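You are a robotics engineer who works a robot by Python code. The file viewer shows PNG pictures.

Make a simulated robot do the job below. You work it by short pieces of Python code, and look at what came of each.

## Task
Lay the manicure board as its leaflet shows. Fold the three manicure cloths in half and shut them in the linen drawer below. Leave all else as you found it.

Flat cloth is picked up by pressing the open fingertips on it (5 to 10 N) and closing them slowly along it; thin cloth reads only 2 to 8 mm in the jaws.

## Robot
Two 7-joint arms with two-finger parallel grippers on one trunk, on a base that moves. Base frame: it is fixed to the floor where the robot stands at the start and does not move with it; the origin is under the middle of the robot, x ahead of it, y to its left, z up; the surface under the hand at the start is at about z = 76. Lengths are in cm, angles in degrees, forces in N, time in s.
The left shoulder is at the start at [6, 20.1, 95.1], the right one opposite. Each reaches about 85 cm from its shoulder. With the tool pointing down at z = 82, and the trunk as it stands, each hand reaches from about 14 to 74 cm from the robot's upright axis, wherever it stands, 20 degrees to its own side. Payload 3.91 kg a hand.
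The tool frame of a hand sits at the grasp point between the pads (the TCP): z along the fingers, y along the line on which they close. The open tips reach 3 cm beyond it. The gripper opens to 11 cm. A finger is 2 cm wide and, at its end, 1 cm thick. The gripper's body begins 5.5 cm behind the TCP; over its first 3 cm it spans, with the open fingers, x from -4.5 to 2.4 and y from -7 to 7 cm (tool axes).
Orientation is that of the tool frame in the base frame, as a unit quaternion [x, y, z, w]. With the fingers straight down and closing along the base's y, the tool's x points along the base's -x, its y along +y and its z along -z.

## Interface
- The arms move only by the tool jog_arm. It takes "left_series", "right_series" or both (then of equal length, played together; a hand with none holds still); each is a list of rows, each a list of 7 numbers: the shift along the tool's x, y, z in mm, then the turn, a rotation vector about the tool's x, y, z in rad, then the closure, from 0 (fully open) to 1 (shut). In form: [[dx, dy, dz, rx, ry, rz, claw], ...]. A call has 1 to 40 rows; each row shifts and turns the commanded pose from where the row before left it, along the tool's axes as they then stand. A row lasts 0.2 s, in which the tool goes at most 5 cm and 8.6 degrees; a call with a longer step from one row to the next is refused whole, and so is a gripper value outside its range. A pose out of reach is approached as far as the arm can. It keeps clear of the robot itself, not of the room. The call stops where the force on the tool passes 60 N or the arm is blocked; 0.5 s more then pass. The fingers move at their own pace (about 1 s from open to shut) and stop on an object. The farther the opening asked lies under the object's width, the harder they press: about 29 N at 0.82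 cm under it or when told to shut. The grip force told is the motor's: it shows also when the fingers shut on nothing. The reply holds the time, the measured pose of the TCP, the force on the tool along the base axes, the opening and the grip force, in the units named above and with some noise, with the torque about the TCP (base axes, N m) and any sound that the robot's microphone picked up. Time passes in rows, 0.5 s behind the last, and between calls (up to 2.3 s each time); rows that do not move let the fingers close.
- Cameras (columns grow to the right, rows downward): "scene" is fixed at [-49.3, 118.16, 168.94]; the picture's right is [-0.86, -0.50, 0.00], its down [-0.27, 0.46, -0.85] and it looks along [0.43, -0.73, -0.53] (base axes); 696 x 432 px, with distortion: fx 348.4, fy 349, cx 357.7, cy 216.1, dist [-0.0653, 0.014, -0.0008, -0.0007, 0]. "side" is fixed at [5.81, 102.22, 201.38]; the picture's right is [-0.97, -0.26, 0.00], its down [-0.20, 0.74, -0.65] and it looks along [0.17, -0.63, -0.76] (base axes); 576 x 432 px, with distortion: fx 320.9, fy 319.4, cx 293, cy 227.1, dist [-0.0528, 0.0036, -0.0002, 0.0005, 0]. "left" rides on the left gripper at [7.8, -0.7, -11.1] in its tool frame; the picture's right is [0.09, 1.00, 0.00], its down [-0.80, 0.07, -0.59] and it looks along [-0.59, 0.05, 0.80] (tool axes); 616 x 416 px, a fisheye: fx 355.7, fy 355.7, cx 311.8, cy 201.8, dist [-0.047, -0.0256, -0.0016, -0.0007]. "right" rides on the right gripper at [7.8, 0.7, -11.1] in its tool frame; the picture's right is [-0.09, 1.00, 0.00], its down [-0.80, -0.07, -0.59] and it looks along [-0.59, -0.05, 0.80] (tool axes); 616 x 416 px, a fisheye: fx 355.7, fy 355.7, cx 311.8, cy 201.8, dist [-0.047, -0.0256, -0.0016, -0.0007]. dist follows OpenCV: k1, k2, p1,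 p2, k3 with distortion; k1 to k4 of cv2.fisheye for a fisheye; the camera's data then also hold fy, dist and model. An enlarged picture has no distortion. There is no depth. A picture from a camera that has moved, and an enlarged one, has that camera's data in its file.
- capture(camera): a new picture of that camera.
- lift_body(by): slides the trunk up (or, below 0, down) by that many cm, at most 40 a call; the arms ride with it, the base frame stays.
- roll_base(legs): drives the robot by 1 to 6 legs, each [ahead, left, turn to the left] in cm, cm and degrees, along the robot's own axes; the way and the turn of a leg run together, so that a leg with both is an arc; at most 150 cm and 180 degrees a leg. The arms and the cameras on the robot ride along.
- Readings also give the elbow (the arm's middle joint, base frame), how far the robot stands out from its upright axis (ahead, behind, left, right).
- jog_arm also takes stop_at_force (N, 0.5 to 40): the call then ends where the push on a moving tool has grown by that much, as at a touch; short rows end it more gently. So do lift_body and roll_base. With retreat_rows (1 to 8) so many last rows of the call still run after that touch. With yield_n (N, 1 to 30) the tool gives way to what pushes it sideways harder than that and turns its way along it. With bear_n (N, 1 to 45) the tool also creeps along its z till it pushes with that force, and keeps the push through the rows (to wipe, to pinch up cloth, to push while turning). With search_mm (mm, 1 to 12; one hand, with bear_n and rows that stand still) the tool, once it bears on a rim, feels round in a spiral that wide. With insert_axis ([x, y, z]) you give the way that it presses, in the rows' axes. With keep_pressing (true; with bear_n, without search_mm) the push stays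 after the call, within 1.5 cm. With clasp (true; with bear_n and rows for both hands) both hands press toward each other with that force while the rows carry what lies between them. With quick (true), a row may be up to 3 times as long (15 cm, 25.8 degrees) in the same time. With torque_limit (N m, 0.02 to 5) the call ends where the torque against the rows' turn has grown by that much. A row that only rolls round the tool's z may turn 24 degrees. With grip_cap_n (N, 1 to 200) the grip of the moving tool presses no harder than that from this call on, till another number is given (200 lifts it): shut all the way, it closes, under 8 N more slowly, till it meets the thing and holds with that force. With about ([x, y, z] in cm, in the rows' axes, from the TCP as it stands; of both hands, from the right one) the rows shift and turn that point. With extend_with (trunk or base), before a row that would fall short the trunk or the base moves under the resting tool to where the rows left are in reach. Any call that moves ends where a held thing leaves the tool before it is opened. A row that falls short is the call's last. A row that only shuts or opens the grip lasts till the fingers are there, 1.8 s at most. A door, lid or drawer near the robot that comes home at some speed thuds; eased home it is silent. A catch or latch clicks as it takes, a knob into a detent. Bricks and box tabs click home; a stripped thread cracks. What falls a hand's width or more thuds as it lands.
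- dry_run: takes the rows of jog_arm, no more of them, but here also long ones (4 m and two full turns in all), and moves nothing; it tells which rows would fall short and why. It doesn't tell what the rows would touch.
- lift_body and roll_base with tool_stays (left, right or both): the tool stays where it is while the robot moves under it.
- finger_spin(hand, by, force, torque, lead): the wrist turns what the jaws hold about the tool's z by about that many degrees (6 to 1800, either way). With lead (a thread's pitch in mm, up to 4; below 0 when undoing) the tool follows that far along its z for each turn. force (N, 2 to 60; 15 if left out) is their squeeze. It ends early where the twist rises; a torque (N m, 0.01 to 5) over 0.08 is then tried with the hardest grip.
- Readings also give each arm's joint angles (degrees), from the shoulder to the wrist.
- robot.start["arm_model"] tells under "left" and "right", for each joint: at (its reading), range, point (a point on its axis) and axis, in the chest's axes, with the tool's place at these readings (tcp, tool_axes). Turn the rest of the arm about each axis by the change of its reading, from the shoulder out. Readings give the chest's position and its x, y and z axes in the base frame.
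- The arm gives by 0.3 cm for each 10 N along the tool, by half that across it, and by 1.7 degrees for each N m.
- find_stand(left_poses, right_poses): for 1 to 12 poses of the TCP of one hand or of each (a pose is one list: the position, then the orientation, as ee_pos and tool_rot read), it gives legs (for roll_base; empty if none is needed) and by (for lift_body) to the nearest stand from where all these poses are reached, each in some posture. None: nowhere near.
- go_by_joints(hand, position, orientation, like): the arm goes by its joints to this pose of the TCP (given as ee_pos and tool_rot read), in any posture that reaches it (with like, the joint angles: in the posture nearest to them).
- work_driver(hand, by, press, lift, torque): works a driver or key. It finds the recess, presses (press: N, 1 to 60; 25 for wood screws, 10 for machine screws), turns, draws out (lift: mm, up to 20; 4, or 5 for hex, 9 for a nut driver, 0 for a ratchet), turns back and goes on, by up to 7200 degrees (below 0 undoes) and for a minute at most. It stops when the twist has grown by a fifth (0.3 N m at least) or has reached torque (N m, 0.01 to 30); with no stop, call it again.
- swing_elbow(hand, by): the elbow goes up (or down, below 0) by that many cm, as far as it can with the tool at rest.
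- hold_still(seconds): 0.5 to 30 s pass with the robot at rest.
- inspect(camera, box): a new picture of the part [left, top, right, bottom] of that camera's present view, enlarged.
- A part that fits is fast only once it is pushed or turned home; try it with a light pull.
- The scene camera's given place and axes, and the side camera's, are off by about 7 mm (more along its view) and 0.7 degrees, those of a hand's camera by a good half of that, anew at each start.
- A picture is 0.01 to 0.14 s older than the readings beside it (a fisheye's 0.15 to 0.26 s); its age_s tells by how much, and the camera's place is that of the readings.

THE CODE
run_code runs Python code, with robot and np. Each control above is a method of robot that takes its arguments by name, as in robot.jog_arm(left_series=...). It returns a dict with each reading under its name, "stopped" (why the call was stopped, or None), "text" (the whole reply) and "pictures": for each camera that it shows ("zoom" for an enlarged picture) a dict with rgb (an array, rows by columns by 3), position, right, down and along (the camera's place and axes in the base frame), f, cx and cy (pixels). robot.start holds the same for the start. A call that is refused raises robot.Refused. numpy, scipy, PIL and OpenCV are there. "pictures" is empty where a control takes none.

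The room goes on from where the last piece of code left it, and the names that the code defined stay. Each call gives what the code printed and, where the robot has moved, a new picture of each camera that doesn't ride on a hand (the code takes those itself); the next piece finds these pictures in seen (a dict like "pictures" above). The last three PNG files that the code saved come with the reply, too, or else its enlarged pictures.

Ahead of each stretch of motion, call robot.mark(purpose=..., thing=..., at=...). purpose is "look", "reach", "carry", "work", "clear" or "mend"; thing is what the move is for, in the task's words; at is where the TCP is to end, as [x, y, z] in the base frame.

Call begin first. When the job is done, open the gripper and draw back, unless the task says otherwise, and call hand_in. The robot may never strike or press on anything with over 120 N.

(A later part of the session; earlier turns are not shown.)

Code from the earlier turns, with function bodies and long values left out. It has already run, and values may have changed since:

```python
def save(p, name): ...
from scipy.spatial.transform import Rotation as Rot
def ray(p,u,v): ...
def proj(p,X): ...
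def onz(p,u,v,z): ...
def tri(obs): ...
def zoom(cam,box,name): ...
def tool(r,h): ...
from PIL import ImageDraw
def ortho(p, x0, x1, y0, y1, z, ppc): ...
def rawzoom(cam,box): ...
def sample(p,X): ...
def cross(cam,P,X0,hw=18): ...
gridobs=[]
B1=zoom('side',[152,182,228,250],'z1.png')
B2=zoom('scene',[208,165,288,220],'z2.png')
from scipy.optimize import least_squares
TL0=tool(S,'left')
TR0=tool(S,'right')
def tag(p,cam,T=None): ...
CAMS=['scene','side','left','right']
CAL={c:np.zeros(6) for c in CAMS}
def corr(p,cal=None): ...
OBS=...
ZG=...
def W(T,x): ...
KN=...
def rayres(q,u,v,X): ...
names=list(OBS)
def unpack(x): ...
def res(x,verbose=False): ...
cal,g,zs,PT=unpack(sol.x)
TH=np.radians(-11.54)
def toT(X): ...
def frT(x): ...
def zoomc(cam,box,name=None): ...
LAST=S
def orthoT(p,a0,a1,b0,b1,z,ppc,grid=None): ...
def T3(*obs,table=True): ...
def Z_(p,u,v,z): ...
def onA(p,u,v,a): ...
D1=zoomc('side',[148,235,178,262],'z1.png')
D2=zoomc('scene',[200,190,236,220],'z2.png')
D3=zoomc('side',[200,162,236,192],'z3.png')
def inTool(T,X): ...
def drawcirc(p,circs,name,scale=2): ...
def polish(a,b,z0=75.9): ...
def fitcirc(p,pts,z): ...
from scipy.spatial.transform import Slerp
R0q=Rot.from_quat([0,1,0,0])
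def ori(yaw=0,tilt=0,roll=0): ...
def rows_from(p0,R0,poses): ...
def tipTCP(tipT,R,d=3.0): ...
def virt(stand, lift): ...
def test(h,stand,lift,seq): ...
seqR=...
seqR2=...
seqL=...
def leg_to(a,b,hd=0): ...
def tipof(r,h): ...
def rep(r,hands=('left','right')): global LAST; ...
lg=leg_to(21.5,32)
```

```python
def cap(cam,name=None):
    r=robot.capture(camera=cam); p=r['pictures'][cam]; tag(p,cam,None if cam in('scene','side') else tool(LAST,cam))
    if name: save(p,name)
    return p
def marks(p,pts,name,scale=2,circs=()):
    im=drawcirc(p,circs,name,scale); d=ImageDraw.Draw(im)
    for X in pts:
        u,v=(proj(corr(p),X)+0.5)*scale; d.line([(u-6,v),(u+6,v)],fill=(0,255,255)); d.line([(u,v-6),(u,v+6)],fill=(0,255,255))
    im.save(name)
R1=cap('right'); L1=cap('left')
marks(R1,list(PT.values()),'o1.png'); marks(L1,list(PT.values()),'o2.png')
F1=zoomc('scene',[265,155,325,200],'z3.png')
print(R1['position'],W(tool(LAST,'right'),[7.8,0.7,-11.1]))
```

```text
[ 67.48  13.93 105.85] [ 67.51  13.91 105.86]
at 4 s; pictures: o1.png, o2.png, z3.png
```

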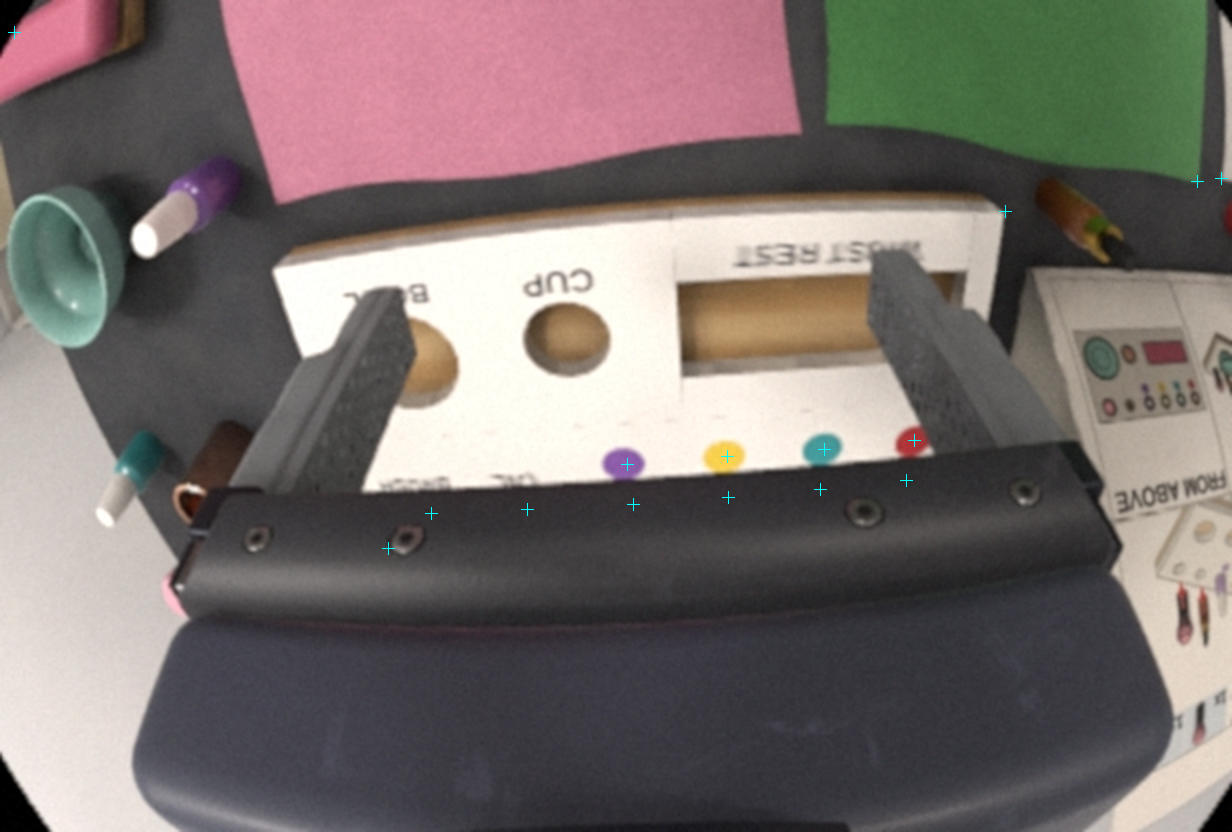

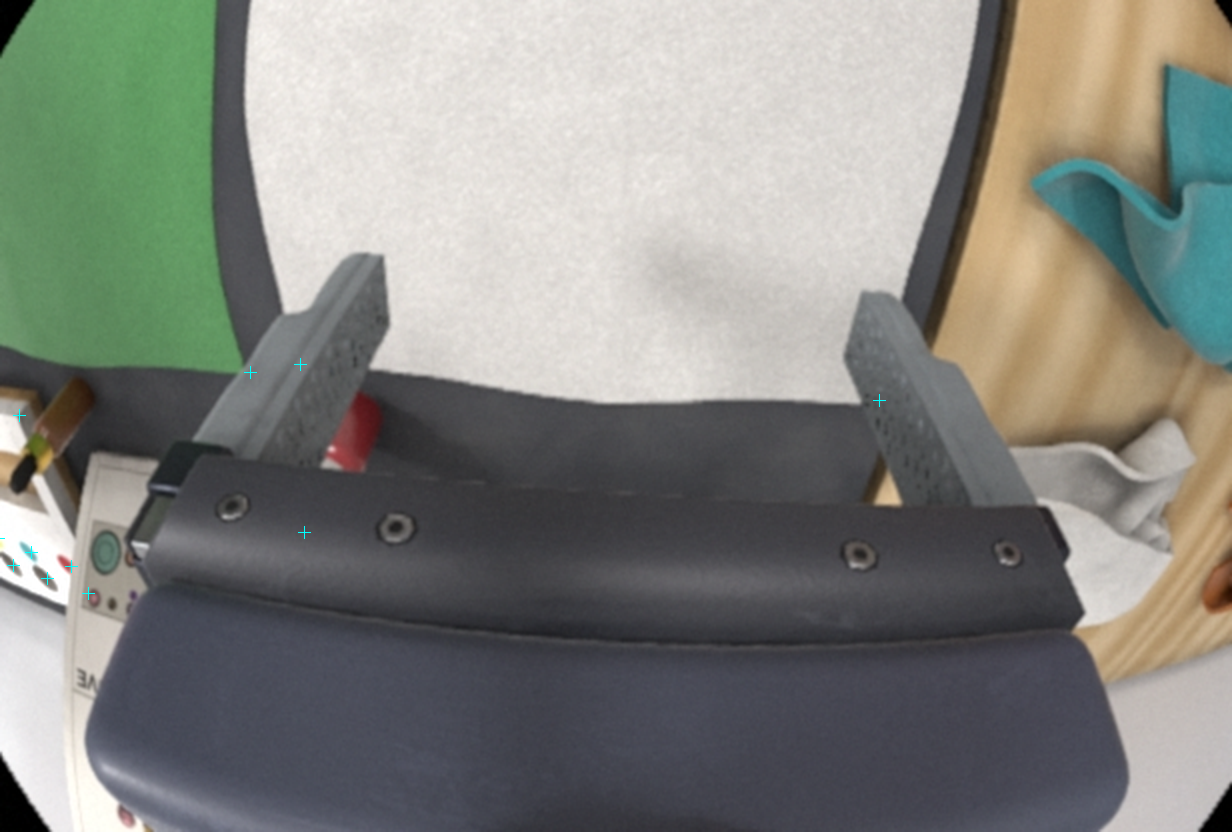

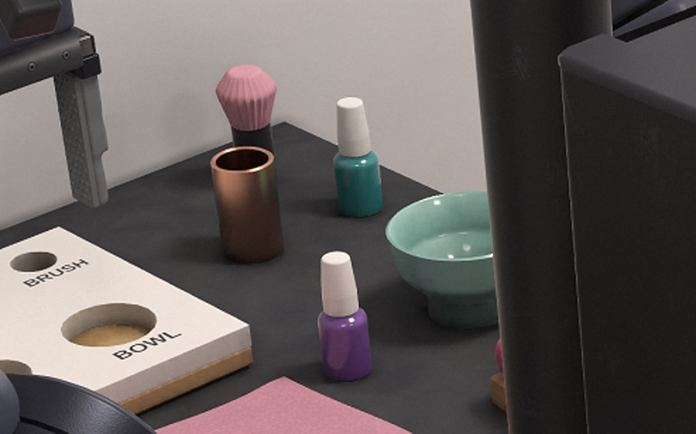

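```python
G1=zoomc('right',[240,120,490,260],'z1.png')
G2=zoomc('right',[0,60,170,280],'z2.png')
G3=zoomc('right',[470,60,616,160],'z3.png')
```

```text
at 4 s; pictures: z1.png, z2.png, z3.png
```

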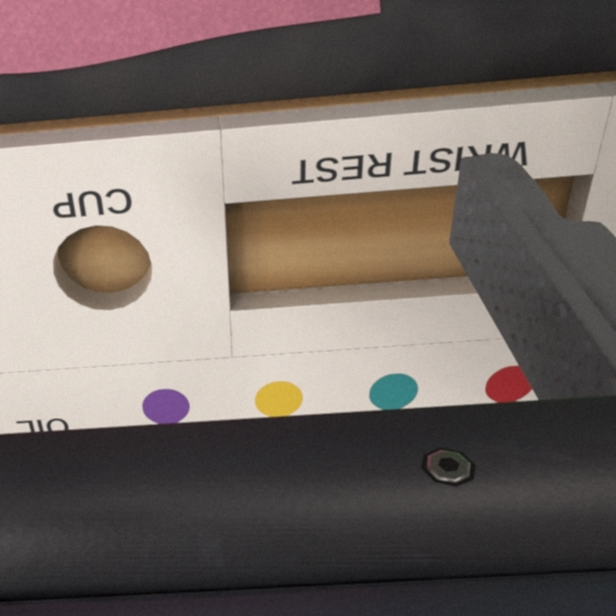

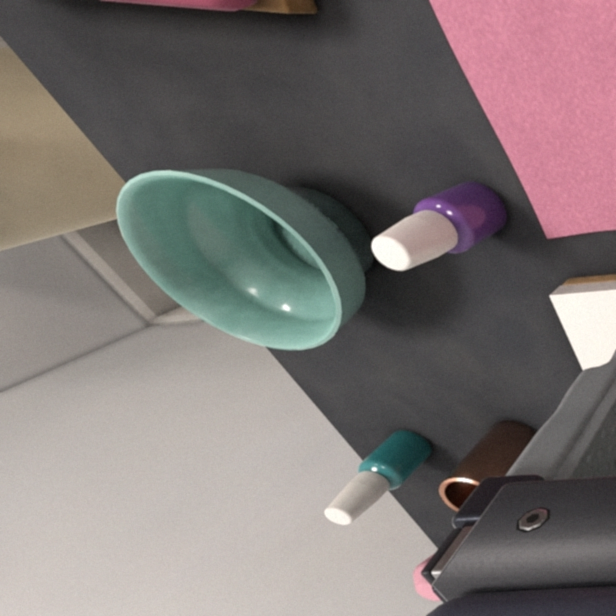

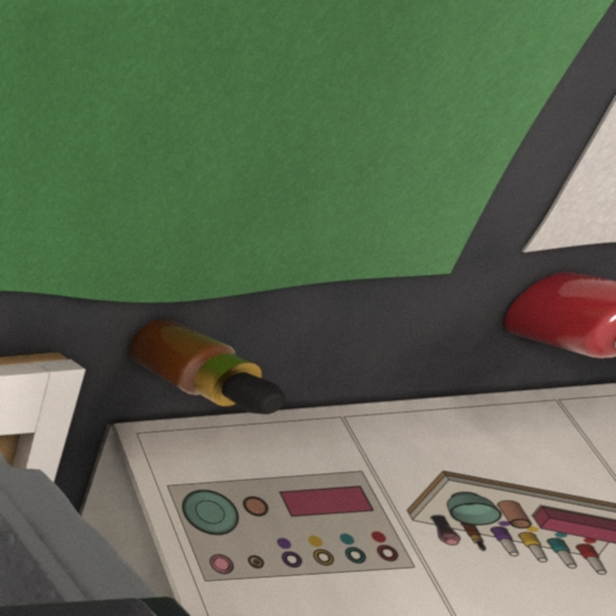

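```python
G4=zoomc('left',[0,160,140,310],'z1.png')
G5=zoomc('side',[224,170,280,215],'z2.png')
G6=zoomc('scene',[172,214,204,244],'z3.png')
```

```text
at 4 s; pictures: z1.png, z2.png, z3.png
```

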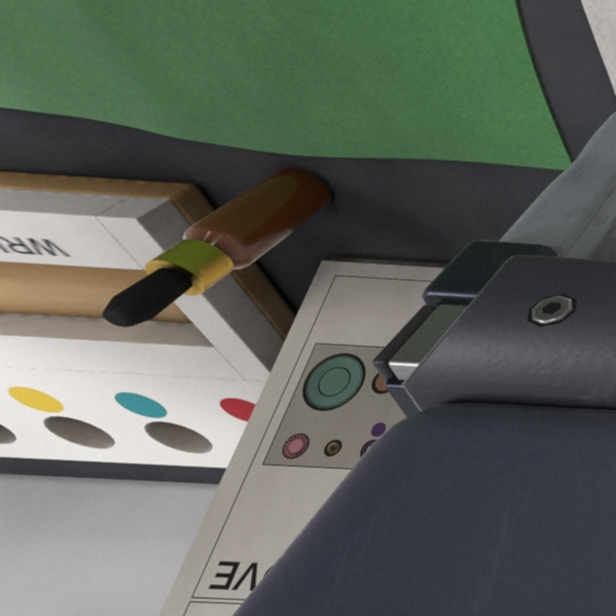

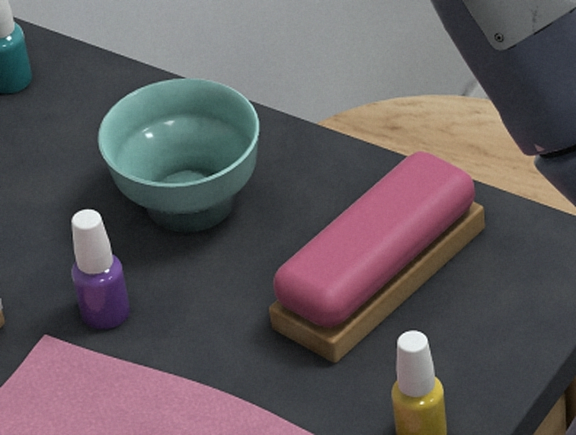

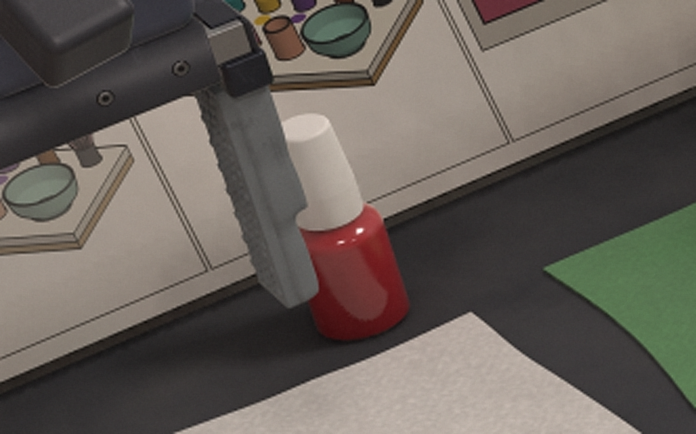

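```python
def add(n,*o): OBS.setdefault(n,[]).extend(o)
add('d_pur',(G1,166,406)); add('d_yel',(G1,279,398.5),(G4,36,399.5)); add('d_teal',(G1,393.5,391.5),(G4,140.5,405))
add('h_yel',(G4,79.5,432)); add('h_teal',(G4,179,437))
add('s_fr',(G1,226,204),(B1,327,252)); add('s_br',(G1,231,310),(B1,279,231),(B2,338,234)); add('s_fl',(G1,593,175),(B1,216,374),(B2,204,348))
add('h_cup',(G1,102.5,267),(B1,342.5,200.5))
add('b_fl',(G3,84,368),(G4,134,219)); add('b_fr',(G2,549,295),(F1,248,324),(B1,492,117))
add('p_bl',(G1,381,13),(B1,348,352)); add('p_br',(G2,548,238),(F1,285,377),(G5,44,335))
add('g_bl',(G3,452,273),(G4,566,169),(G6,544,269)); add('w_br',(G3,525,251),(G6,471,312))
add('ptop',(G2,390.5,253),(F1,336,257),(G5,86,217)); add('ttop',(G2,337,516),(F1,350,102),(D3,329,97))
add('rtop',(G6,305,125)); add('ytop',(G5,412,340))
add('otop',(G3,271,402),(G4,117,312),(D1,420,172),(D2,372,246))
ZG['board']+=['s_fr','s_br','s_fl','h_cup','b_fr']; ZG['cloth']+=['p_bl','p_br']; ZG['top']+=['ptop','ttop']
def runBA(verbose=False):
    global PT,names,ZS,OFF
    names=list(OBS); allp=[p for n in names for p,_,_ in OBS[n]]+[k[0] for k in KN]+[g[1] for g in gridobs]
    keyf=lambda p:None if p['T'] is None else (p['cam'],)+tuple(np.round(p['T'][0],0))
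    keys=sorted({keyf(p) for p in allp if p['T'] is not None}); ki={k:i for i,k in enumerate(keys)}; nk=len(keys)
    startk={('left',)+tuple(np.round(TL0[0],0)),('right',)+tuple(np.round(TR0[0],0))}
    # precompute the uncorrected rays
    rec=[]
    for n in names:
        for p,u,v in OBS[n]: rec.append((p,ray(p,u,v),('pt',names.index(n)),(0.06 if p['T'] is None else 0.04) if p['f']>500 else 0.12,n))
    for cam,z,uv,i,j in gridobs: rec.append((z,ray(z,uv[0],uv[1]),('g',i,j),0.06,'grid'))
    for p,u,v,X in KN: rec.append((p,ray(p,u,v),('k',X),0.15,'kn'))
    N=len(rec); O=np.array([r[1][0] for r in rec]); D=np.array([r[1][1] for r in rec]); ci=np.array([CAMS.index(r[0]['cam']) for r in rec]); sg=np.array([r[3] for r in rec])
    MR=np.array([np.eye(3) if r[0]['T'] is None else r[0]['T'][1].as_matrix() for r in rec])
    kk=np.array([nk if r[0]['T'] is None else ki[keyf(r[0])] for r in rec]); st=np.array([keyf(r[0]) in startk for r in rec])
    ispt=np.array([r[2][0]=='pt' for r in rec]); pi=np.array([r[2][1] if r[2][0]=='pt' else 0 for r in rec])
    isg=np.array([r[2][0]=='g' for r in rec]); gij=np.array([r[2][1:] if r[2][0]=='g' else (0,0) for r in rec],float)
    isk=np.array([r[2][0]=='k' for r in rec]); KX=np.array([r[2][1] if r[2][0]=='k' else np.zeros(3) for r in rec])
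    A1=np.cross(D,[0.3,0.5,0.81]); A1/=np.linalg.norm(A1,axis=1)[:,None]; A2=np.cross(D,A1)
    zg=list(ZG); n0=28+len(zg)
    def f(x,ret=False):
        C=x[:24].reshape(4,6); g=x[24:28]; zs=dict(zip(zg,x[28:n0])); e0=x[n0:n0+2]; K=x[n0+2:n0+2+6*nk].reshape(-1,6); P=x[n0+2+6*nk:].reshape(-1,3)
        K1=np.vstack([K,np.zeros(6)])[kk]; E=np.r_[e0,0]
        dt=np.einsum('nij,nj->ni',MR,C[ci,:3])+K1[:,:3]*(~isk)[:,None]+st[:,None]*E; rv=np.radians(np.einsum('nij,nj->ni',MR,C[ci,3:])+K1[:,3:]*(~isk)[:,None])
        t=np.radians(g[2]); a=np.array([np.cos(t),np.sin(t),0]); b=np.array([-np.sin(t),np.cos(t),0])
        X=np.where(ispt[:,None],P[pi],np.where(isg[:,None],np.array([g[0],g[1],0])+g[3]*(gij[:,:1]*a+gij[:,1:]*b),KX+E))
        w=Rot.from_rotvec(-rv).apply(X-O-dt); e=np.stack([(w*A1).sum(1),(w*A2).sum(1)],1)
        if ret: return C,zs,P,e,K,e0
        pri=np.array([[.7]*3+[.6]*3]*2+[[.35]*6]*2)
        r=[(e/sg[:,None]).ravel(),(C/pri).ravel(),e0/0.15,(K/np.array([.06]*3+[.1]*3)).ravel()]
        r.append([(P[names.index(n)][2]-zs[k])/0.04 for k in zg for n in ZG[k]]+[(zs['cloth']-zs['tab']-0.1)/0.15])
        return np.concatenate(r)
    x0=np.r_[np.concatenate([CAL[c] for c in CAMS]),57.3,44,-11.54,40.18,[ZS.get(k,76) for k in zg],0,0,np.zeros(6*nk),np.concatenate([PT[n] if n in PT else T3(*OBS[n],table=False)[0] for n in names])]
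    s=least_squares(f,x0,loss='soft_l1'); C,zs,P,e,K,e0=f(s.x,True)
    for i,c in enumerate(CAMS): CAL[c]=C[i].copy()
    PT=dict(zip(names,P)); ZS=zs; OFF=dict(zip(keys,K))
    print(CAL,{k:round(float(v),2) for k,v in zs.items()},'start off',e0)
    print('big residuals',[(r[4],r[0]['cam'],np.round(x,2).tolist()) for r,x in zip(rec,e) if np.abs(x).max()>0.12])
    if verbose:
        for k in keys: print(k[0],np.array(k[1:]),OFF[k])
        for n in names: print(n,toT(PT[n]))
ZS=dict(zs); runBA(True)
```

```text
{'scene': array([ 0.49,  0.47, -0.21,  0.52,  0.01,  1.04]), 'side': array([-0.05, -1.11, -1.05,  0.37, -0.05,  0.14]), 'left': array([-0.09,  0.15, -0.1 ,  0.25, -0.16,  0.49]), 'right': array([-0.18, -0.36, -0.21,  0.2 , -0.05,  0.07])} {'cloth': 75.89, 'board': 78.56, 'top': 83.1, 'tab': 75.91} start off [-0.08 -0.14]
big residuals [('w_bl', 'scene', [-0.03, 0.13]), ('w_fr', 'scene', [0.16, -0.06]), ('w_fl', 'scene', [-0.11, 0.2]), ('g_bl', 'left', [-0.16, -0.02]), ('p_fl', 'right', [-0.03, -0.2]), ('s_br', 'scene', [-0.12, 1.0]), ('kn', 'side', [0.13, 0.06]), ('kn', 'scene', [-0.06, -0.13])]
left [42. 45. 81.] [ 0.   -0.03  0.01 -0.06 -0.01  0.02]
left [77. 62. 88.] [-0.    0.06 -0.    0.05 -0.   -0.04]
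right [50. -5. 88.] [ 0.   -0.    0.05  0.01 -0.01 -0.04]
right [75. 12. 95.] [ 0.01 -0.03 -0.04 -0.04  0.    0.03]
w_bl [71.78 87.35 75.9 ]
w_br [71.89 62.54 75.89]
w_fr [47.11 62.63 75.87]
w_fl [46.62 87.55 75.9 ]
g_bl [72.5  59.78 75.91]
g_fl [47.62 61.39 75.88]
p_fr [47.06  8.62 75.9 ]
p_fl [46.64 33.46 75.83]
ytop [49.49  5.78 83.1 ]
rtop [74.39 64.86 83.09]
d_red [87.66 40.02 78.56]
d_teal [87.62 34.84 78.57]
d_yel [87.61 29.66 78.57]
d_pur [87.63 24.47 78.56]
h_red [90.58 40.05 78.55]
h_teal [90.59 34.86 78.54]
h_yel [90.56 29.7  78.55]
h_pur [90.59 24.51 78.55]
h_oil [90.54 18.63 78.56]
h_brush [90.51 12.97 78.56]
b_br [93.43  9.2  78.55]
b_fl [74.52 43.   78.51]
wr_fl [56.45  3.35 75.91]
wr_fr [54.28 -9.88 75.91]
t_fr [ 45.06 -12.95  75.91]
s_fr [77.55 27.69 78.56]
s_br [82.47 27.66 78.59]
s_fl [77.51 41.39 78.56]
h_cup [79.94 22.58 78.55]
b_fr [74.56  9.15 78.57]
p_bl [71.71 33.73 75.88]
p_br [72.16  8.84 75.88]
ptop [70.14  5.73 83.1 ]
ttop [86.46 -8.26 83.1 ]
otop [74.44 47.42 83.59]
at 4 s; pictures: none, as the robot has not moved
```

```python
OBS['s_br']=[o for o in OBS['s_br'] if o[0] is not B2]
CLAW={'left':0.0,'right':0.0}
def cl(w): return float(np.clip(1-w/11.0,0,1))
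def dense(wps,blend,m=40):
    # wps: list of (point, Rot, claw); returns dense samples with rounded corners
    P=[np.array(w[0],float) for w in wps]; n=len(P); us=np.linspace(0,n-1,(n-1)*m+1); out=[]
    L=[max(np.linalg.norm(P[i+1]-P[i]),1e-6) for i in range(n-1)]
    bl=blend if np.ndim(blend) else [blend]*n
    fr=[(0,0)]+[(min(0.5,bl[i]/L[i-1]),min(0.5,bl[i]/L[i])) for i in range(1,n-1)]+[(0,0)]
    for u in us:
        i=min(int(u),n-2); t=u-i; p=P[i]+(P[i+1]-P[i])*t
        for k in (i,i+1):
            f0,f1=fr[k]
            if f0>0 and k-f0<=u<=k+f1:
                s=(u-k+f0)/(2*f0) if u<k else 0.5+(u-k)/(2*f1)
                A=P[k]+(P[k-1]-P[k])*f0; B=P[k]+(P[k+1]-P[k])*f1
                p=(1-s)**2*A+2*s*(1-s)*P[k]+s*s*B
        out.append(p)
    Rs=Slerp(np.arange(n),Rot.concatenate([w[1] for w in wps]))(us); C=np.interp(us,np.arange(n),[w[2] for w in wps])
    return us,np.array(out),Rs,C
def plan(W_,v=4.0,blend=4,acc=1.3,wmax=7.5,vseg=None,start=None):
    # W_: {hand:[(tipT,Rot,claw or None),...]} with equal counts; returns {hand: poses}
    D={}
    for h,w in W_.items():
        st=(start or {}).get(h) or (tipof(LAST,h),tool(LAST,h)[1],CLAW[h]); ww=[st]
        for p,R,c in w: ww.append((ww[-1][0] if p is None else p,ww[-1][1] if R is None else R,ww[-1][2] if c is None else c))
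        us,P,Rs,C=dense(ww,blend); D[h]=(frT(P)-Rs.apply([0,0,3]),Rs,C)
    ds=np.full(len(us)-1,1e-6)
    for P,Rs,C in D.values():
        ds=np.maximum(ds,np.maximum(np.linalg.norm(np.diff(P,axis=0),axis=1),np.degrees((Rs[:-1].inv()*Rs[1:]).magnitude())*v/wmax))
    vm=np.full(len(us),float(v))
    if vseg is not None: vm=np.minimum(vm,np.array(vseg,float)[np.minimum(us.astype(int),len(vseg)-1)])
    vm[0]=vm[-1]=0.15
    for i in range(1,len(vm)): vm[i]=min(vm[i],np.sqrt(vm[i-1]**2+2*acc*ds[i-1]))
    for i in range(len(vm)-2,-1,-1): vm[i]=min(vm[i],np.sqrt(vm[i+1]**2+2*acc*0.7*ds[i]))
    t=np.r_[0,np.cumsum(2*ds/(vm[1:]+vm[:-1]))]; n=max(1,int(np.ceil(t[-1]))); idx=np.interp(np.linspace(0,t[-1],n+1)[1:],t,np.arange(len(t)))
    out={}
    for h,(P,Rs,C) in D.items():
        k=np.arange(len(P)); Q=Slerp(k,Rs)(idx)
        out[h]=[(np.array([np.interp(i,k,P[:,j]) for j in range(3)]),Q[m],float(np.interp(i,k,C))) for m,i in enumerate(idx)]
    return out
def torows(pl): return {h+'_series':rows_from(*tool(LAST,h),ps) for h,ps in pl.items()}
def go(W_,dry=False,hold=0,kw={},check=True,**k):
    pl=plan(W_,**k); ser=torows(pl)
    for h in pl: ser[h+'_series']+= [[0,0,0,0,0,0,pl[h][-1][2]]]*hold
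    n=len(next(iter(ser.values())))
    if n>40: raise Exception('too many rows %d'%n)
    if check or dry:
        t=robot.dry_run(**ser)['text']
        if dry or 'every row is in reach' not in t:
            print(n,'rows; dry:',t)
            if dry: return
            raise Exception('not in reach')
    r=robot.jog_arm(**ser,**kw)
    for h in pl: CLAW[h]=pl[h][-1][2]
    print(n,'rows'); return rep(r,list(pl))
def gtip(ab,zg,R,d): return np.array([ab[0],ab[1],zg])+toT(R.apply([0,0,d]))
def mk(purpose,thing,tipT,R): robot.mark(purpose=purpose,thing=thing,at=[round(float(x),1) for x in tipTCP(tipT,R)])
UP=np.array([0,0,1.])
Rg=ori(-15,15); g=gtip(toT(PT['ttop']),81.0,Rg,1.0)
mk('reach','teal polish',g,Rg)
go({'right':[(g+[-2,3,11],Rg,cl(5)),(g+[0,0,5],Rg,cl(5))]},blend=5)
H1=cap('right'); Hz=zoomc('right',[200,40,420,260])
tt=toT(PT['ttop']); drawcirc(Hz,polish(tt[0],tt[1]),'o1.png',1); save(H1,'o2.png')
```

```text
14 rows
t 7.8 stopped None base [22.01 31.73] -0.06 chest z 102.01
  right tip [86.7  -8.29 85.04] F [-0.19 -0.55 -0.2 ] w 5.11 g 0.0 q [17.5, 49.4, 3.7, 59.9, -26.8, 52.3, 9.6] elbow [ 52.14  -3.44 120.  ]
  >> right joints allow a turn about the tool's z of: [190.0, -190.0]
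at 8 s; pictures: scene, side, o1.png, o2.png
```

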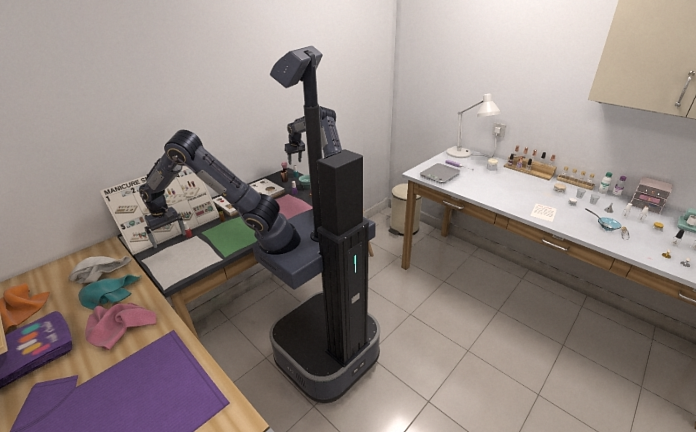

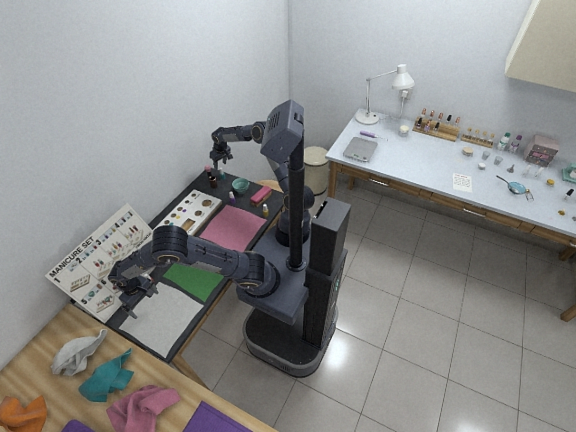

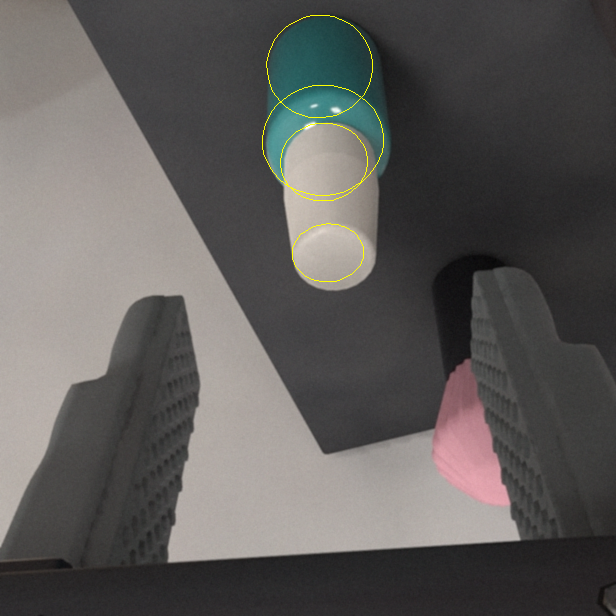

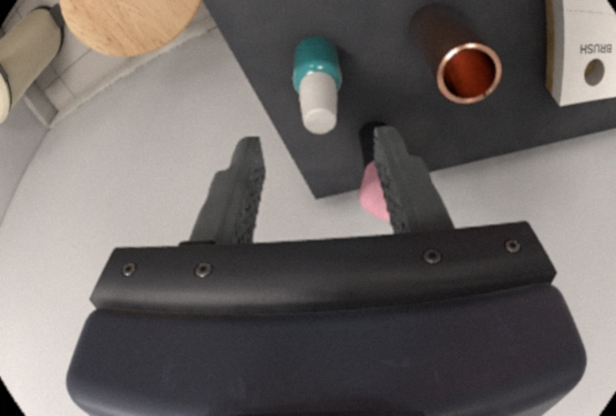

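```python
Hz2=zoomc('right',[410,0,616,140],'z1.png')
Tn=tool(LAST,'right'); w=LAST['right_gripper_width']/2
print(proj(corr(Hz),W(Tn,[[1,-w,3],[-1,-w,3],[1,w,3],[-1,w,3]])))
print(proj(corr(Hz2),np.array([PT['h_brush'],PT['b_br']])))
```

```text
[[186.56 291.81]
 [204.58 386.94]
 [474.65 268.9 ]
 [472.24 367.26]]
[[328.24 493.75]
 [231.18 559.51]]
at 8 s; pictures: z1.png
```

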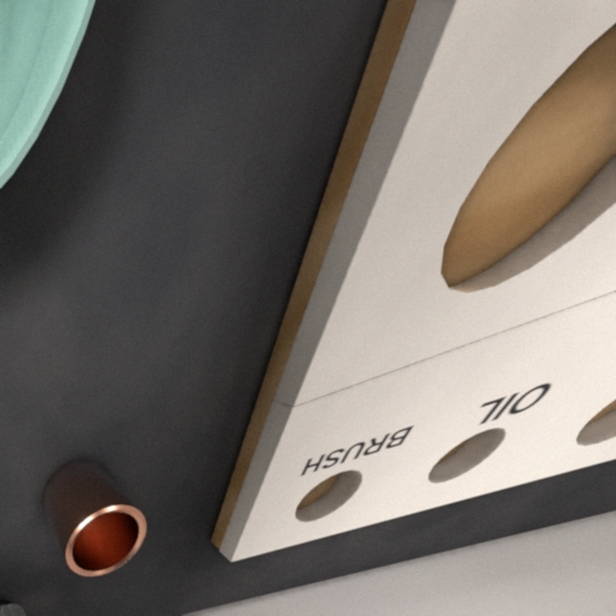

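```python
add('ttop',(Hz,334,258)); add('h_brush',(Hz2,329,496)); add('h_oil',(Hz2,467.5,455)); add('b_br',(Hz2,233,562))
add('crim',(Hz2,106,540),(D3,209,238),(F1,243,158))
runBA(); print([ (n,toT(PT[n])) for n in ('ttop','crim','h_teal')])
g=gtip(toT(PT['ttop']),81.0,Rg,1.0)
go({'right':[(g,Rg,cl(4))]},v=2.5)
def grip(h,cap_n=15,c=1.0):
    r=robot.jog_arm(**{h+'_series':[[0,0,0,0,0,0,c]]},grip_cap_n=cap_n); CLAW[h]=c; return rep(r,[h])
grip('right',15)
Hz=zoomc('right',[220,60,420,260]); tt=toT(PT['ttop']); drawcirc(Hz,polish(tt[0],tt[1]),'o1.png',1)
```

```text
{'scene': array([ 0.42,  0.37, -0.19,  0.52,  0.01,  1.1 ]), 'side': array([-0.12, -1.14, -1.03,  0.36, -0.05,  0.2 ]), 'left': array([-0.08,  0.14, -0.11,  0.25, -0.16,  0.43]), 'right': array([-0.18, -0.37, -0.2 ,  0.21, -0.07,  0.01])} {'cloth': 75.9, 'board': 78.56, 'top': 83.12, 'tab': 75.92} start off [-0.04 -0.15]
big residuals [('w_bl', 'scene', [-0.03, 0.14]), ('w_fr', 'scene', [0.16, -0.06]), ('w_fl', 'scene', [-0.11, 0.21]), ('g_bl', 'left', [-0.16, -0.02]), ('p_fl', 'right', [-0.03, -0.21]), ('kn', 'side', [0.13, 0.08])]
[('ttop', array([86.54, -8.2 , 83.12])), ('crim', array([86.6 ,  0.09, 82.13])), ('h_teal', array([90.64, 34.91, 78.55]))]
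5 rows
t 9.3 stopped None base [22.01 31.73] -0.06 chest z 102.01
  right tip [86.75 -8.34 79.97] F [-0.17 -0.65  0.3 ] w 4.09 g 0.1 q [18.7, 53.6, 2.6, 61.4, -27.4, 45.9, 10.3] elbow [ 53.44  -3.8  117.9 ]
  >> right joints allow a turn about the tool's z of: [200.0, -200.0]
t 11.0 stopped None base [22.01 31.73] -0.06 chest z 102.02
  right tip [86.77 -8.3  80.06] F [-0.88 -0.69  1.6 ] w 1.85 g 14.0 q [18.6, 53.8, 2.5, 60.9, -27.4, 46.5, 10.3] elbow [ 53.42  -3.69 117.8 ]
  >> right joints allow a turn about the tool's z of: [200.0, -200.0]
at 11 s; pictures: scene, side, o1.png
```

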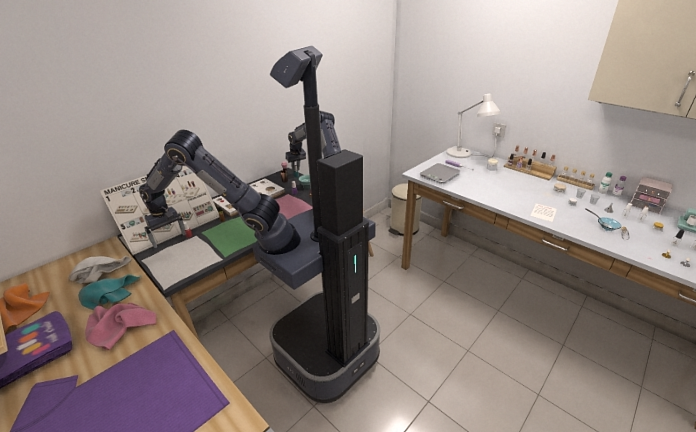

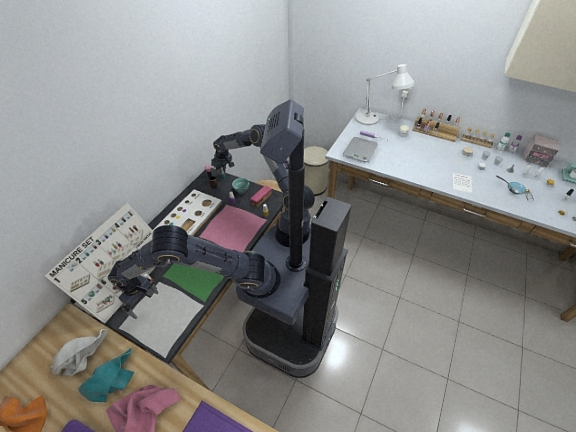

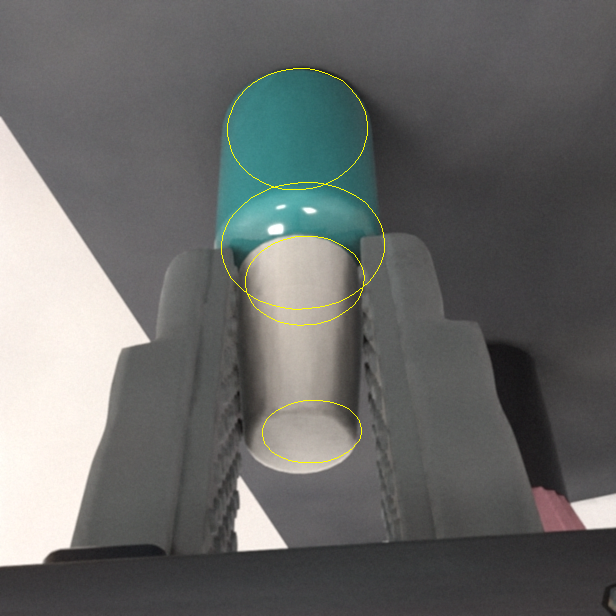

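```python
HELD={}
def setheld(h,ab,z0=75.9):
    p,R=tool(LAST,h); b=R.inv().apply(frT([ab[0],ab[1],z0])-p); b[1]=0; HELD[h]=b; print('bottom in tool',b)
def tipfor(h,bot,R): return np.array(bot,float)+toT(R.apply(np.array([0,0,3])-HELD[h]))
def heldbot(h): return toT(W(tool(LAST,h),HELD[h]))
HOLE={k:toT(PT['h_'+k])[:2] for k in ('red','teal','yel','pur','oil','brush','cup')}
ZB=78.56
setheld('right',toT(PT['ttop']))
Rp=ori(10,15); hb=np.r_[HOLE['teal'],ZB+1.0]; t0=tipof(LAST,'right'); t1=tipfor('right',hb,Rp)
mk('carry','teal polish',t1-2.7*UP,Rp)
go({'right':[(t0+[0,0,9],Rg,None),(t1+[0,0,5],Rp,None),(t1,Rp,None)]},blend=[0,4,5,0])
def lookhole(h,k,r,model,box=[220,20,420,220],name='o1.png'):
    z=zoomc(h,box); b=heldbot(h); print('held bottom',b,'hole',HOLE[k])
    drawcirc(z,[(HOLE[k][0],HOLE[k][1],ZB,r)]+model(b[0],b[1],b[2]),name,2); return z
def polish(a,b,z0=75.9): return [(a,b,z0+0.15,1.38),(a,b,z0+3.3,1.38),(a,b,z0+7.2,0.75)]
Hz=lookhole('right','teal',1.52,polish); H2=cap('right','o2.png')
```

```text
bottom in tool [1.32 0.   6.96]
18 rows
t 15.5 stopped None base [22.01 31.73] -0.06 chest z 102.03
  right tip [91.04 34.94 83.85] F [ 0.1  -0.49 -0.3 ] w 1.85 g 13.6 q [-19.8, 74.6, 6.1, 38.9, -31.0, 61.2, 22.1] elbow [ 58.37  18.55 114.3 ]
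  >> right joints allow a turn about the tool's z of: [160.0, -200.0]
held bottom [90.83 34.92 79.68] hole [90.64 34.91]
at 16 s; pictures: scene, side, o1.png, o2.png
```

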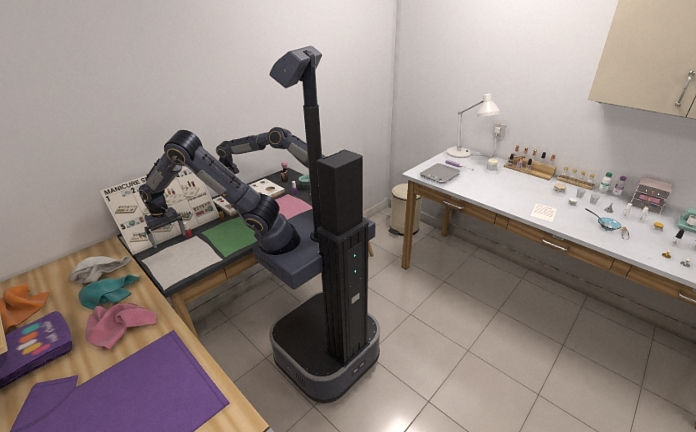

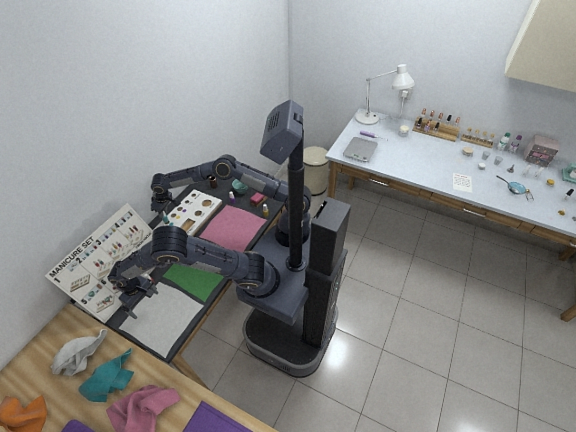

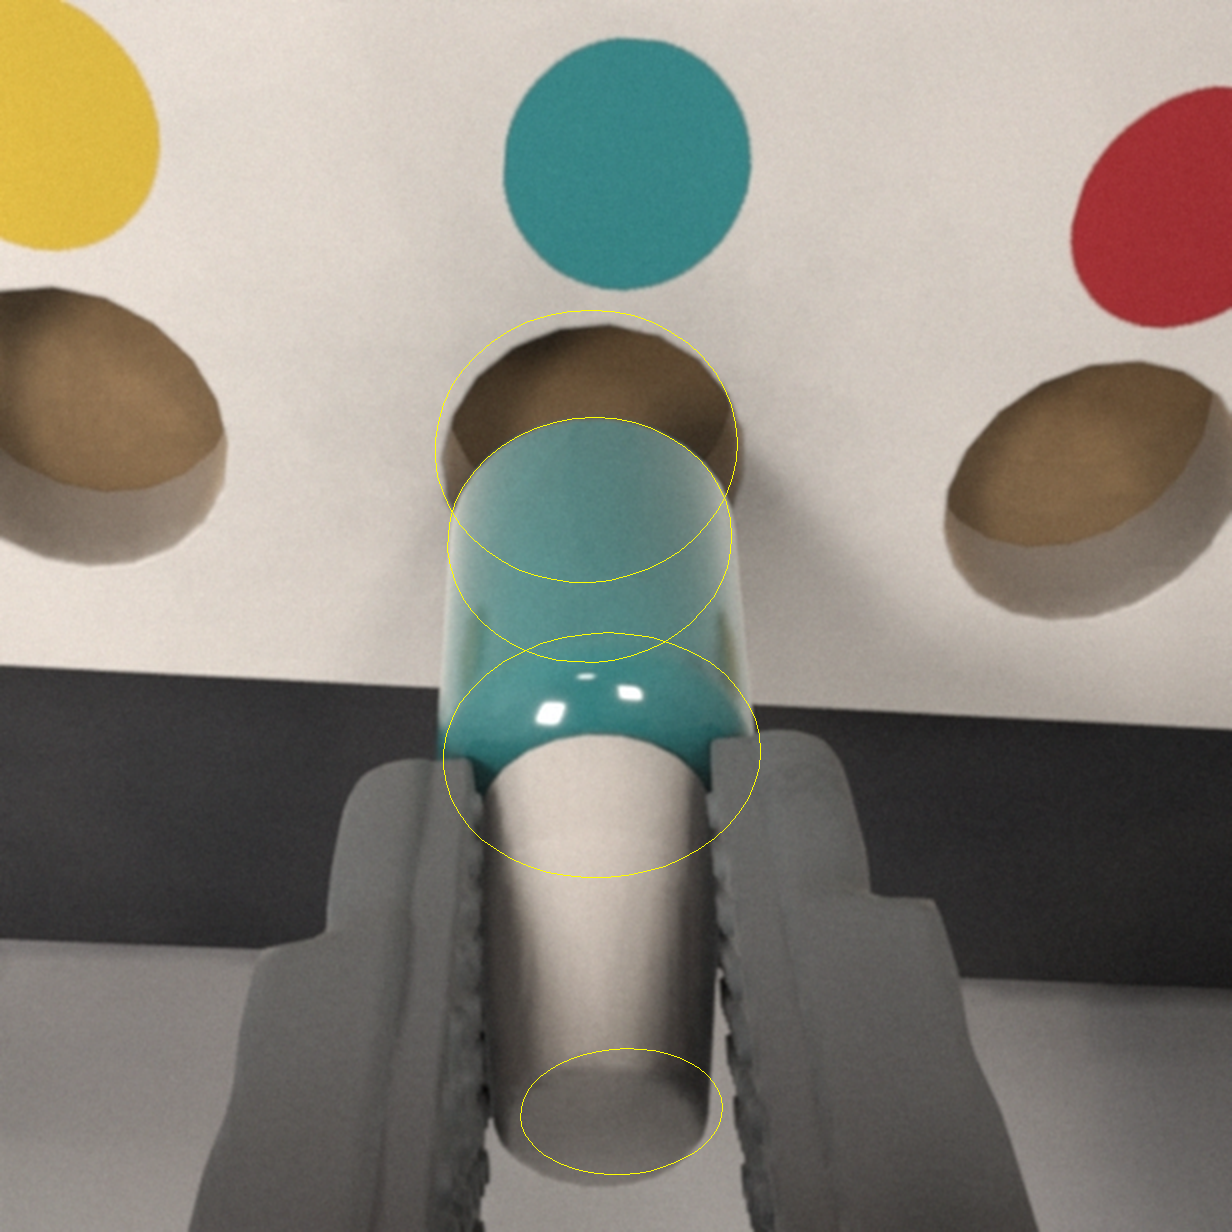

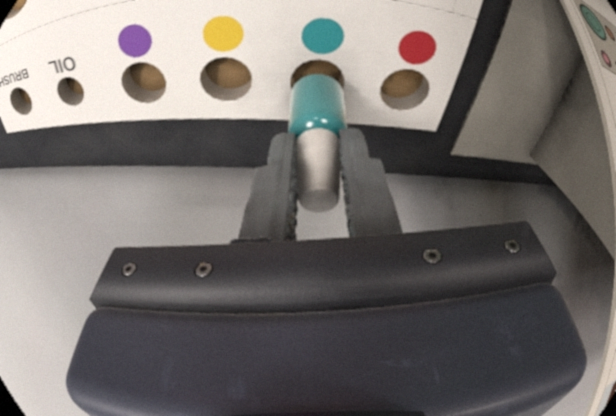

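```python
print('dot',Z_(Hz,627/2-.5,164/2-.5,ZB),toT(PT['d_teal']))
c=fitcirc(Hz,np.array([(608,325),(553,329),(490,366),(452,422),(443,465),(680,343),(727,391),(743,445)])/2-.5,ZB); print('hole',c)
print('red hole',fitcirc(Hz,np.array([(946,515),(968,452),(1028,392),(1095,365),(1180,368),(1216,395),(1200,560),(1120,610),(1050,618),(975,590)])/2-.5,ZB),HOLE['red'])
def insert(h,ab,zend=76.6,f=5,step=0.4):
    b=heldbot(h); p,R=tool(LAST,h); d=np.array([ab[0]-b[0],ab[1]-b[1],0]); poses=[]
    n=int(np.ceil((b[2]-zend)/step))
    for i in range(1,n+1): poses.append((p+frT(d*min(1,i/1.0)+UP*(zend-b[2])*i/n),R,CLAW[h]))
    r=robot.jog_arm(**{h+'_series':rows_from(p,R,poses)},stop_at_force=f); rep(r,[h]); print('bottom',heldbot(h)); return r
insert('right',c[:2])
Hz=lookhole('right','teal',1.52,polish)
```

```text
dot [87.75 34.99 78.56] [87.67 34.89 78.58]
hole [90.76 35.    1.52]
red hole [90.76 40.2   1.51] [90.62 40.1 ]
t 17.7 stopped stopped in row 8 (right hand): the force on the tool changed by as much as was asked; the commanded pose now lies on the row's line, as far along as the tool got base [22.01 31.73] -0.06 chest z 102.02
  right tip [91.08 35.02 81.47] F [ 0.06 -0.29  0.6 ] w 1.85 g 13.6 q [-19.3, 76.7, 5.6, 39.0, -31.1, 59.0, 22.5] elbow [ 58.72  18.83 113.1 ]
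  >> right joints allow a turn about the tool's z of: [160.0, -200.0] | stopped in row 8 (right hand): the force on the tool changed by as much as was asked; the commanded pose now lies on the row's line, as far along as the tool got
bottom [90.86 35.   77.3 ]
held bottom [90.86 35.   77.3 ] hole [90.64 34.91]
at 18 s; pictures: scene, side, o1.png
```

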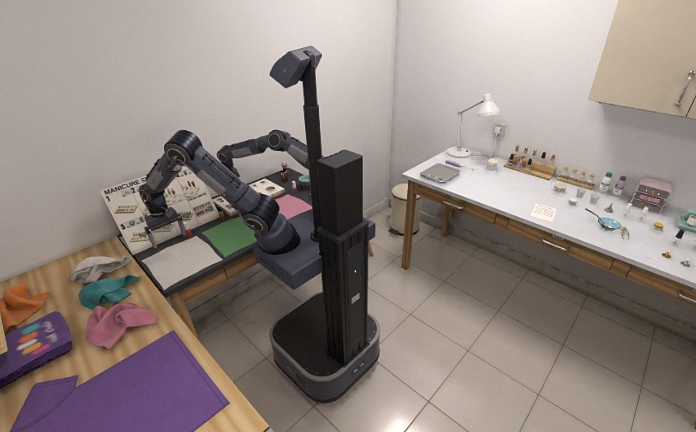

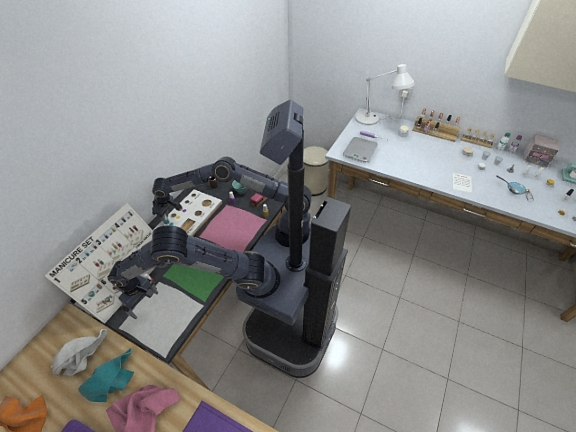

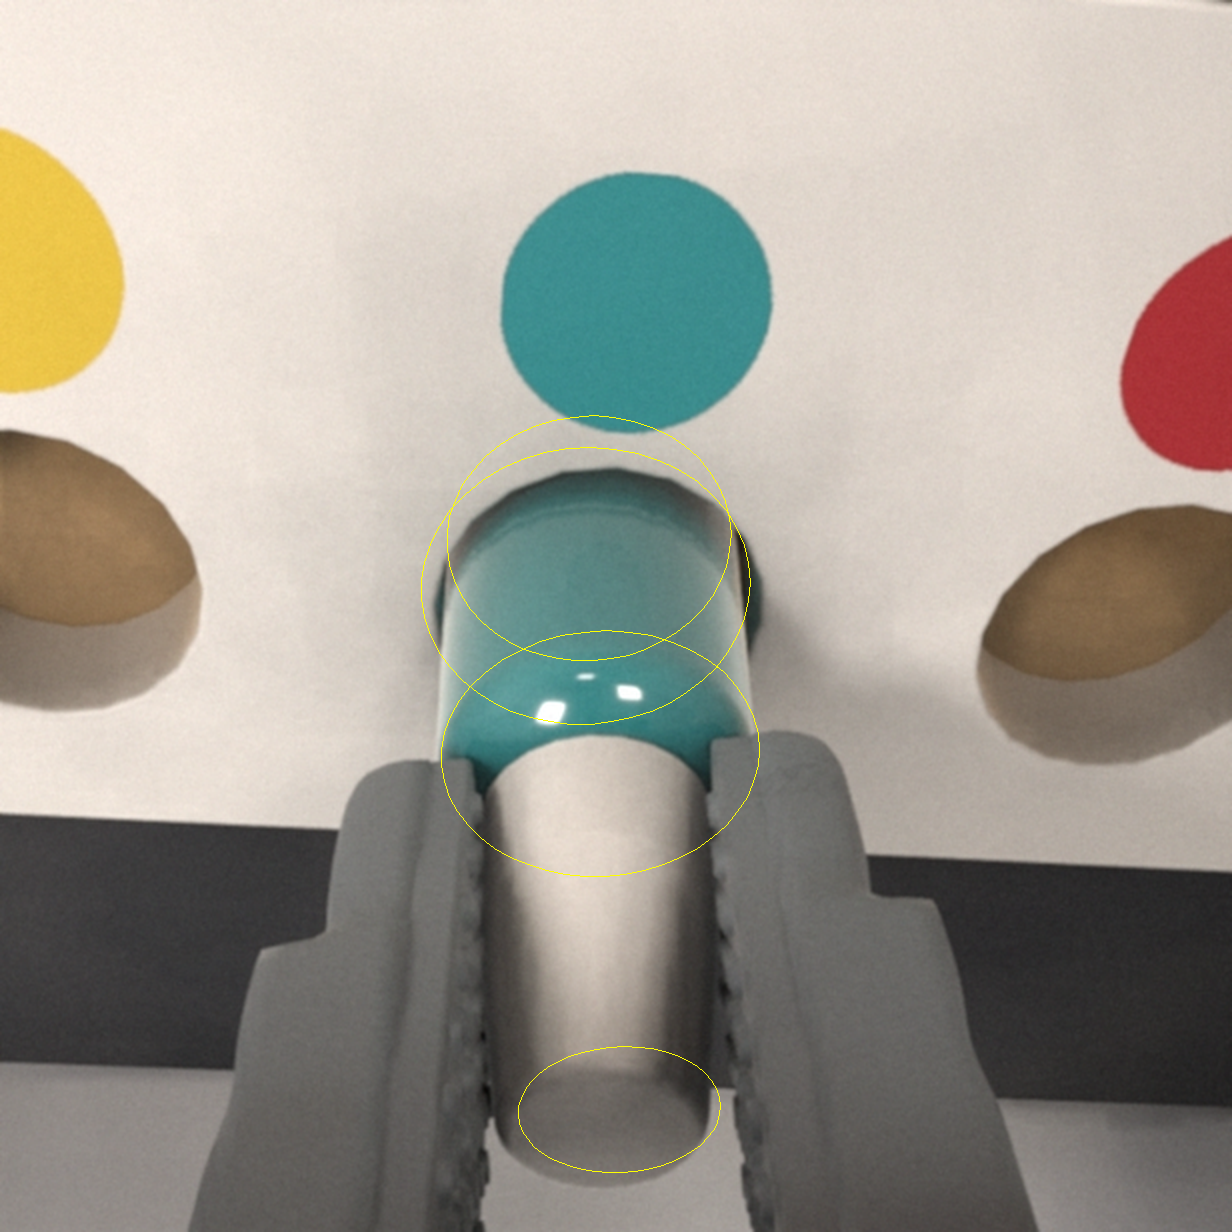

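```python
print('rim',fitcirc(Hz,np.array([(978,665),(1000,600),(1060,540),(1130,510),(1190,505),(1000,730),(1060,760),(1150,760),(1220,728)])/2-.5,ZB))
pts=np.array([(990,652),(1030,675),(1090,680),(1150,668),(1220,630)])/2-.5
for z in (76.7,76.9,77.1,77.3):
    Q=np.array([Z_(Hz,u,v,z)[:2] for u,v in pts]); print(z,np.linalg.norm(Q-[90.78,40.22],axis=1))
print('board side', T3((B1,233,404),(B2,205,376)),Z_(B2,209,393,77.0),Z_(B2,211,407,75.9), onA(B2,209,393,74.55), onA(D2,529,356,74.55),onA(D2,522,325,74.55),onA(D2,535,384,74.55))
```

```text
rim [90.81 40.23  1.52]
76.7 [1.76 1.9  1.98 2.04 2.07]
76.9 [1.66 1.76 1.81 1.86 1.9 ]
77.1 [1.57 1.62 1.64 1.69 1.74]
77.3 [1.49 1.49 1.48 1.51 1.58]
board side (array([74.47, 43.09, 78.52]), [0.01, 0.01]) [74.87 42.92 77.  ] [75.01 42.95 75.9 ] [74.55 43.06 77.2 ] [74.55 43.05 77.3 ] [74.55 43.04 78.55] [74.55 43.08 76.17]
at 18 s; pictures: none, as the robot has not moved
```

```python
ZF=77.3
def release(h,w,n=1):
    r=robot.jog_arm(**{h+'_series':[[0,0,0,0,0,0,cl(w)]]*n}); CLAW[h]=cl(w); return rep(r,[h])
mk('clear','teal polish',tipof(LAST,'right')+5*UP,Rp)
release('right',3.6)
RgP=ori(0,15); gP=gtip(toT(PT['ptop']),81.0,RgP,1.0)
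RgR=ori(5,15); gR=gtip(toT(PT['rtop']),81.0,RgR,1.0)
t0=tipof(LAST,'right'); l0=tipof(LAST,'left')
mk('reach','red polish',gR,RgR)
go({'right':[(t0+[-0.5,0,7],Rp,None),(gP+[0,0,8],RgP,cl(4.5)),(gP+[0,0,5],RgP,cl(4.5))],
    'left':[(l0+(gR+[0,0,7]-l0)*0.1,None,cl(9)),(gR+[-0.5,0.5,6.5],RgR,cl(4.5)),(gR+[0,0,5],RgR,cl(4.5))]},blend=[0,3,3,0])
HzL=zoomc('left',[200,40,420,260]); t=toT(PT['rtop']); drawcirc(HzL,polish(t[0],t[1]),'o1.png',1)
HzR=zoomc('right',[200,40,420,260]); t=toT(PT['ptop']); drawcirc(HzR,polish(t[0],t[1]),'o2.png',1)
zoomc('side',[152,182,228,250],'o3.png');
```

```text
t 18.3 stopped None base [22.02 31.74] -0.06 chest z 102.03
  right tip [91.05 34.96 81.47] F [ 0.04 -0.2   0.2 ] w 3.57 g 0.0 q [-19.3, 76.6, 5.5, 39.2, -31.1, 59.0, 22.5] elbow [ 58.72  18.83 113.2 ]
  >> right joints allow a turn about the tool's z of: [160.0, -200.0]
15 rows
t 22.7 stopped None base [22.01 31.73] -0.06 chest z 102.03
  right tip [70.42  5.77 85.03] F [ 0.18 -0.37  0.  ] w 4.55 g 0.1 q [1.8, 27.0, -4.1, 109.9, -33.1, 29.8, 18.9] elbow [ 42.95   0.6  130.2 ]
  left tip [74.6  64.86 85.13] F [-0.02  0.1  -0.1 ] w 4.38 g 0.0 q [7.8, 30.7, -8.1, 97.6, -22.3, 33.6, 5.2] elbow [ 44.95  63.78 128.6 ]
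  >> left joints allow a turn about the tool's z of: [200.0, -230.0] | right joints allow a turn about the tool's z of: [230.0, -210.0]
at 23 s; pictures: scene, side, o1.png, o2.png, o3.png
```

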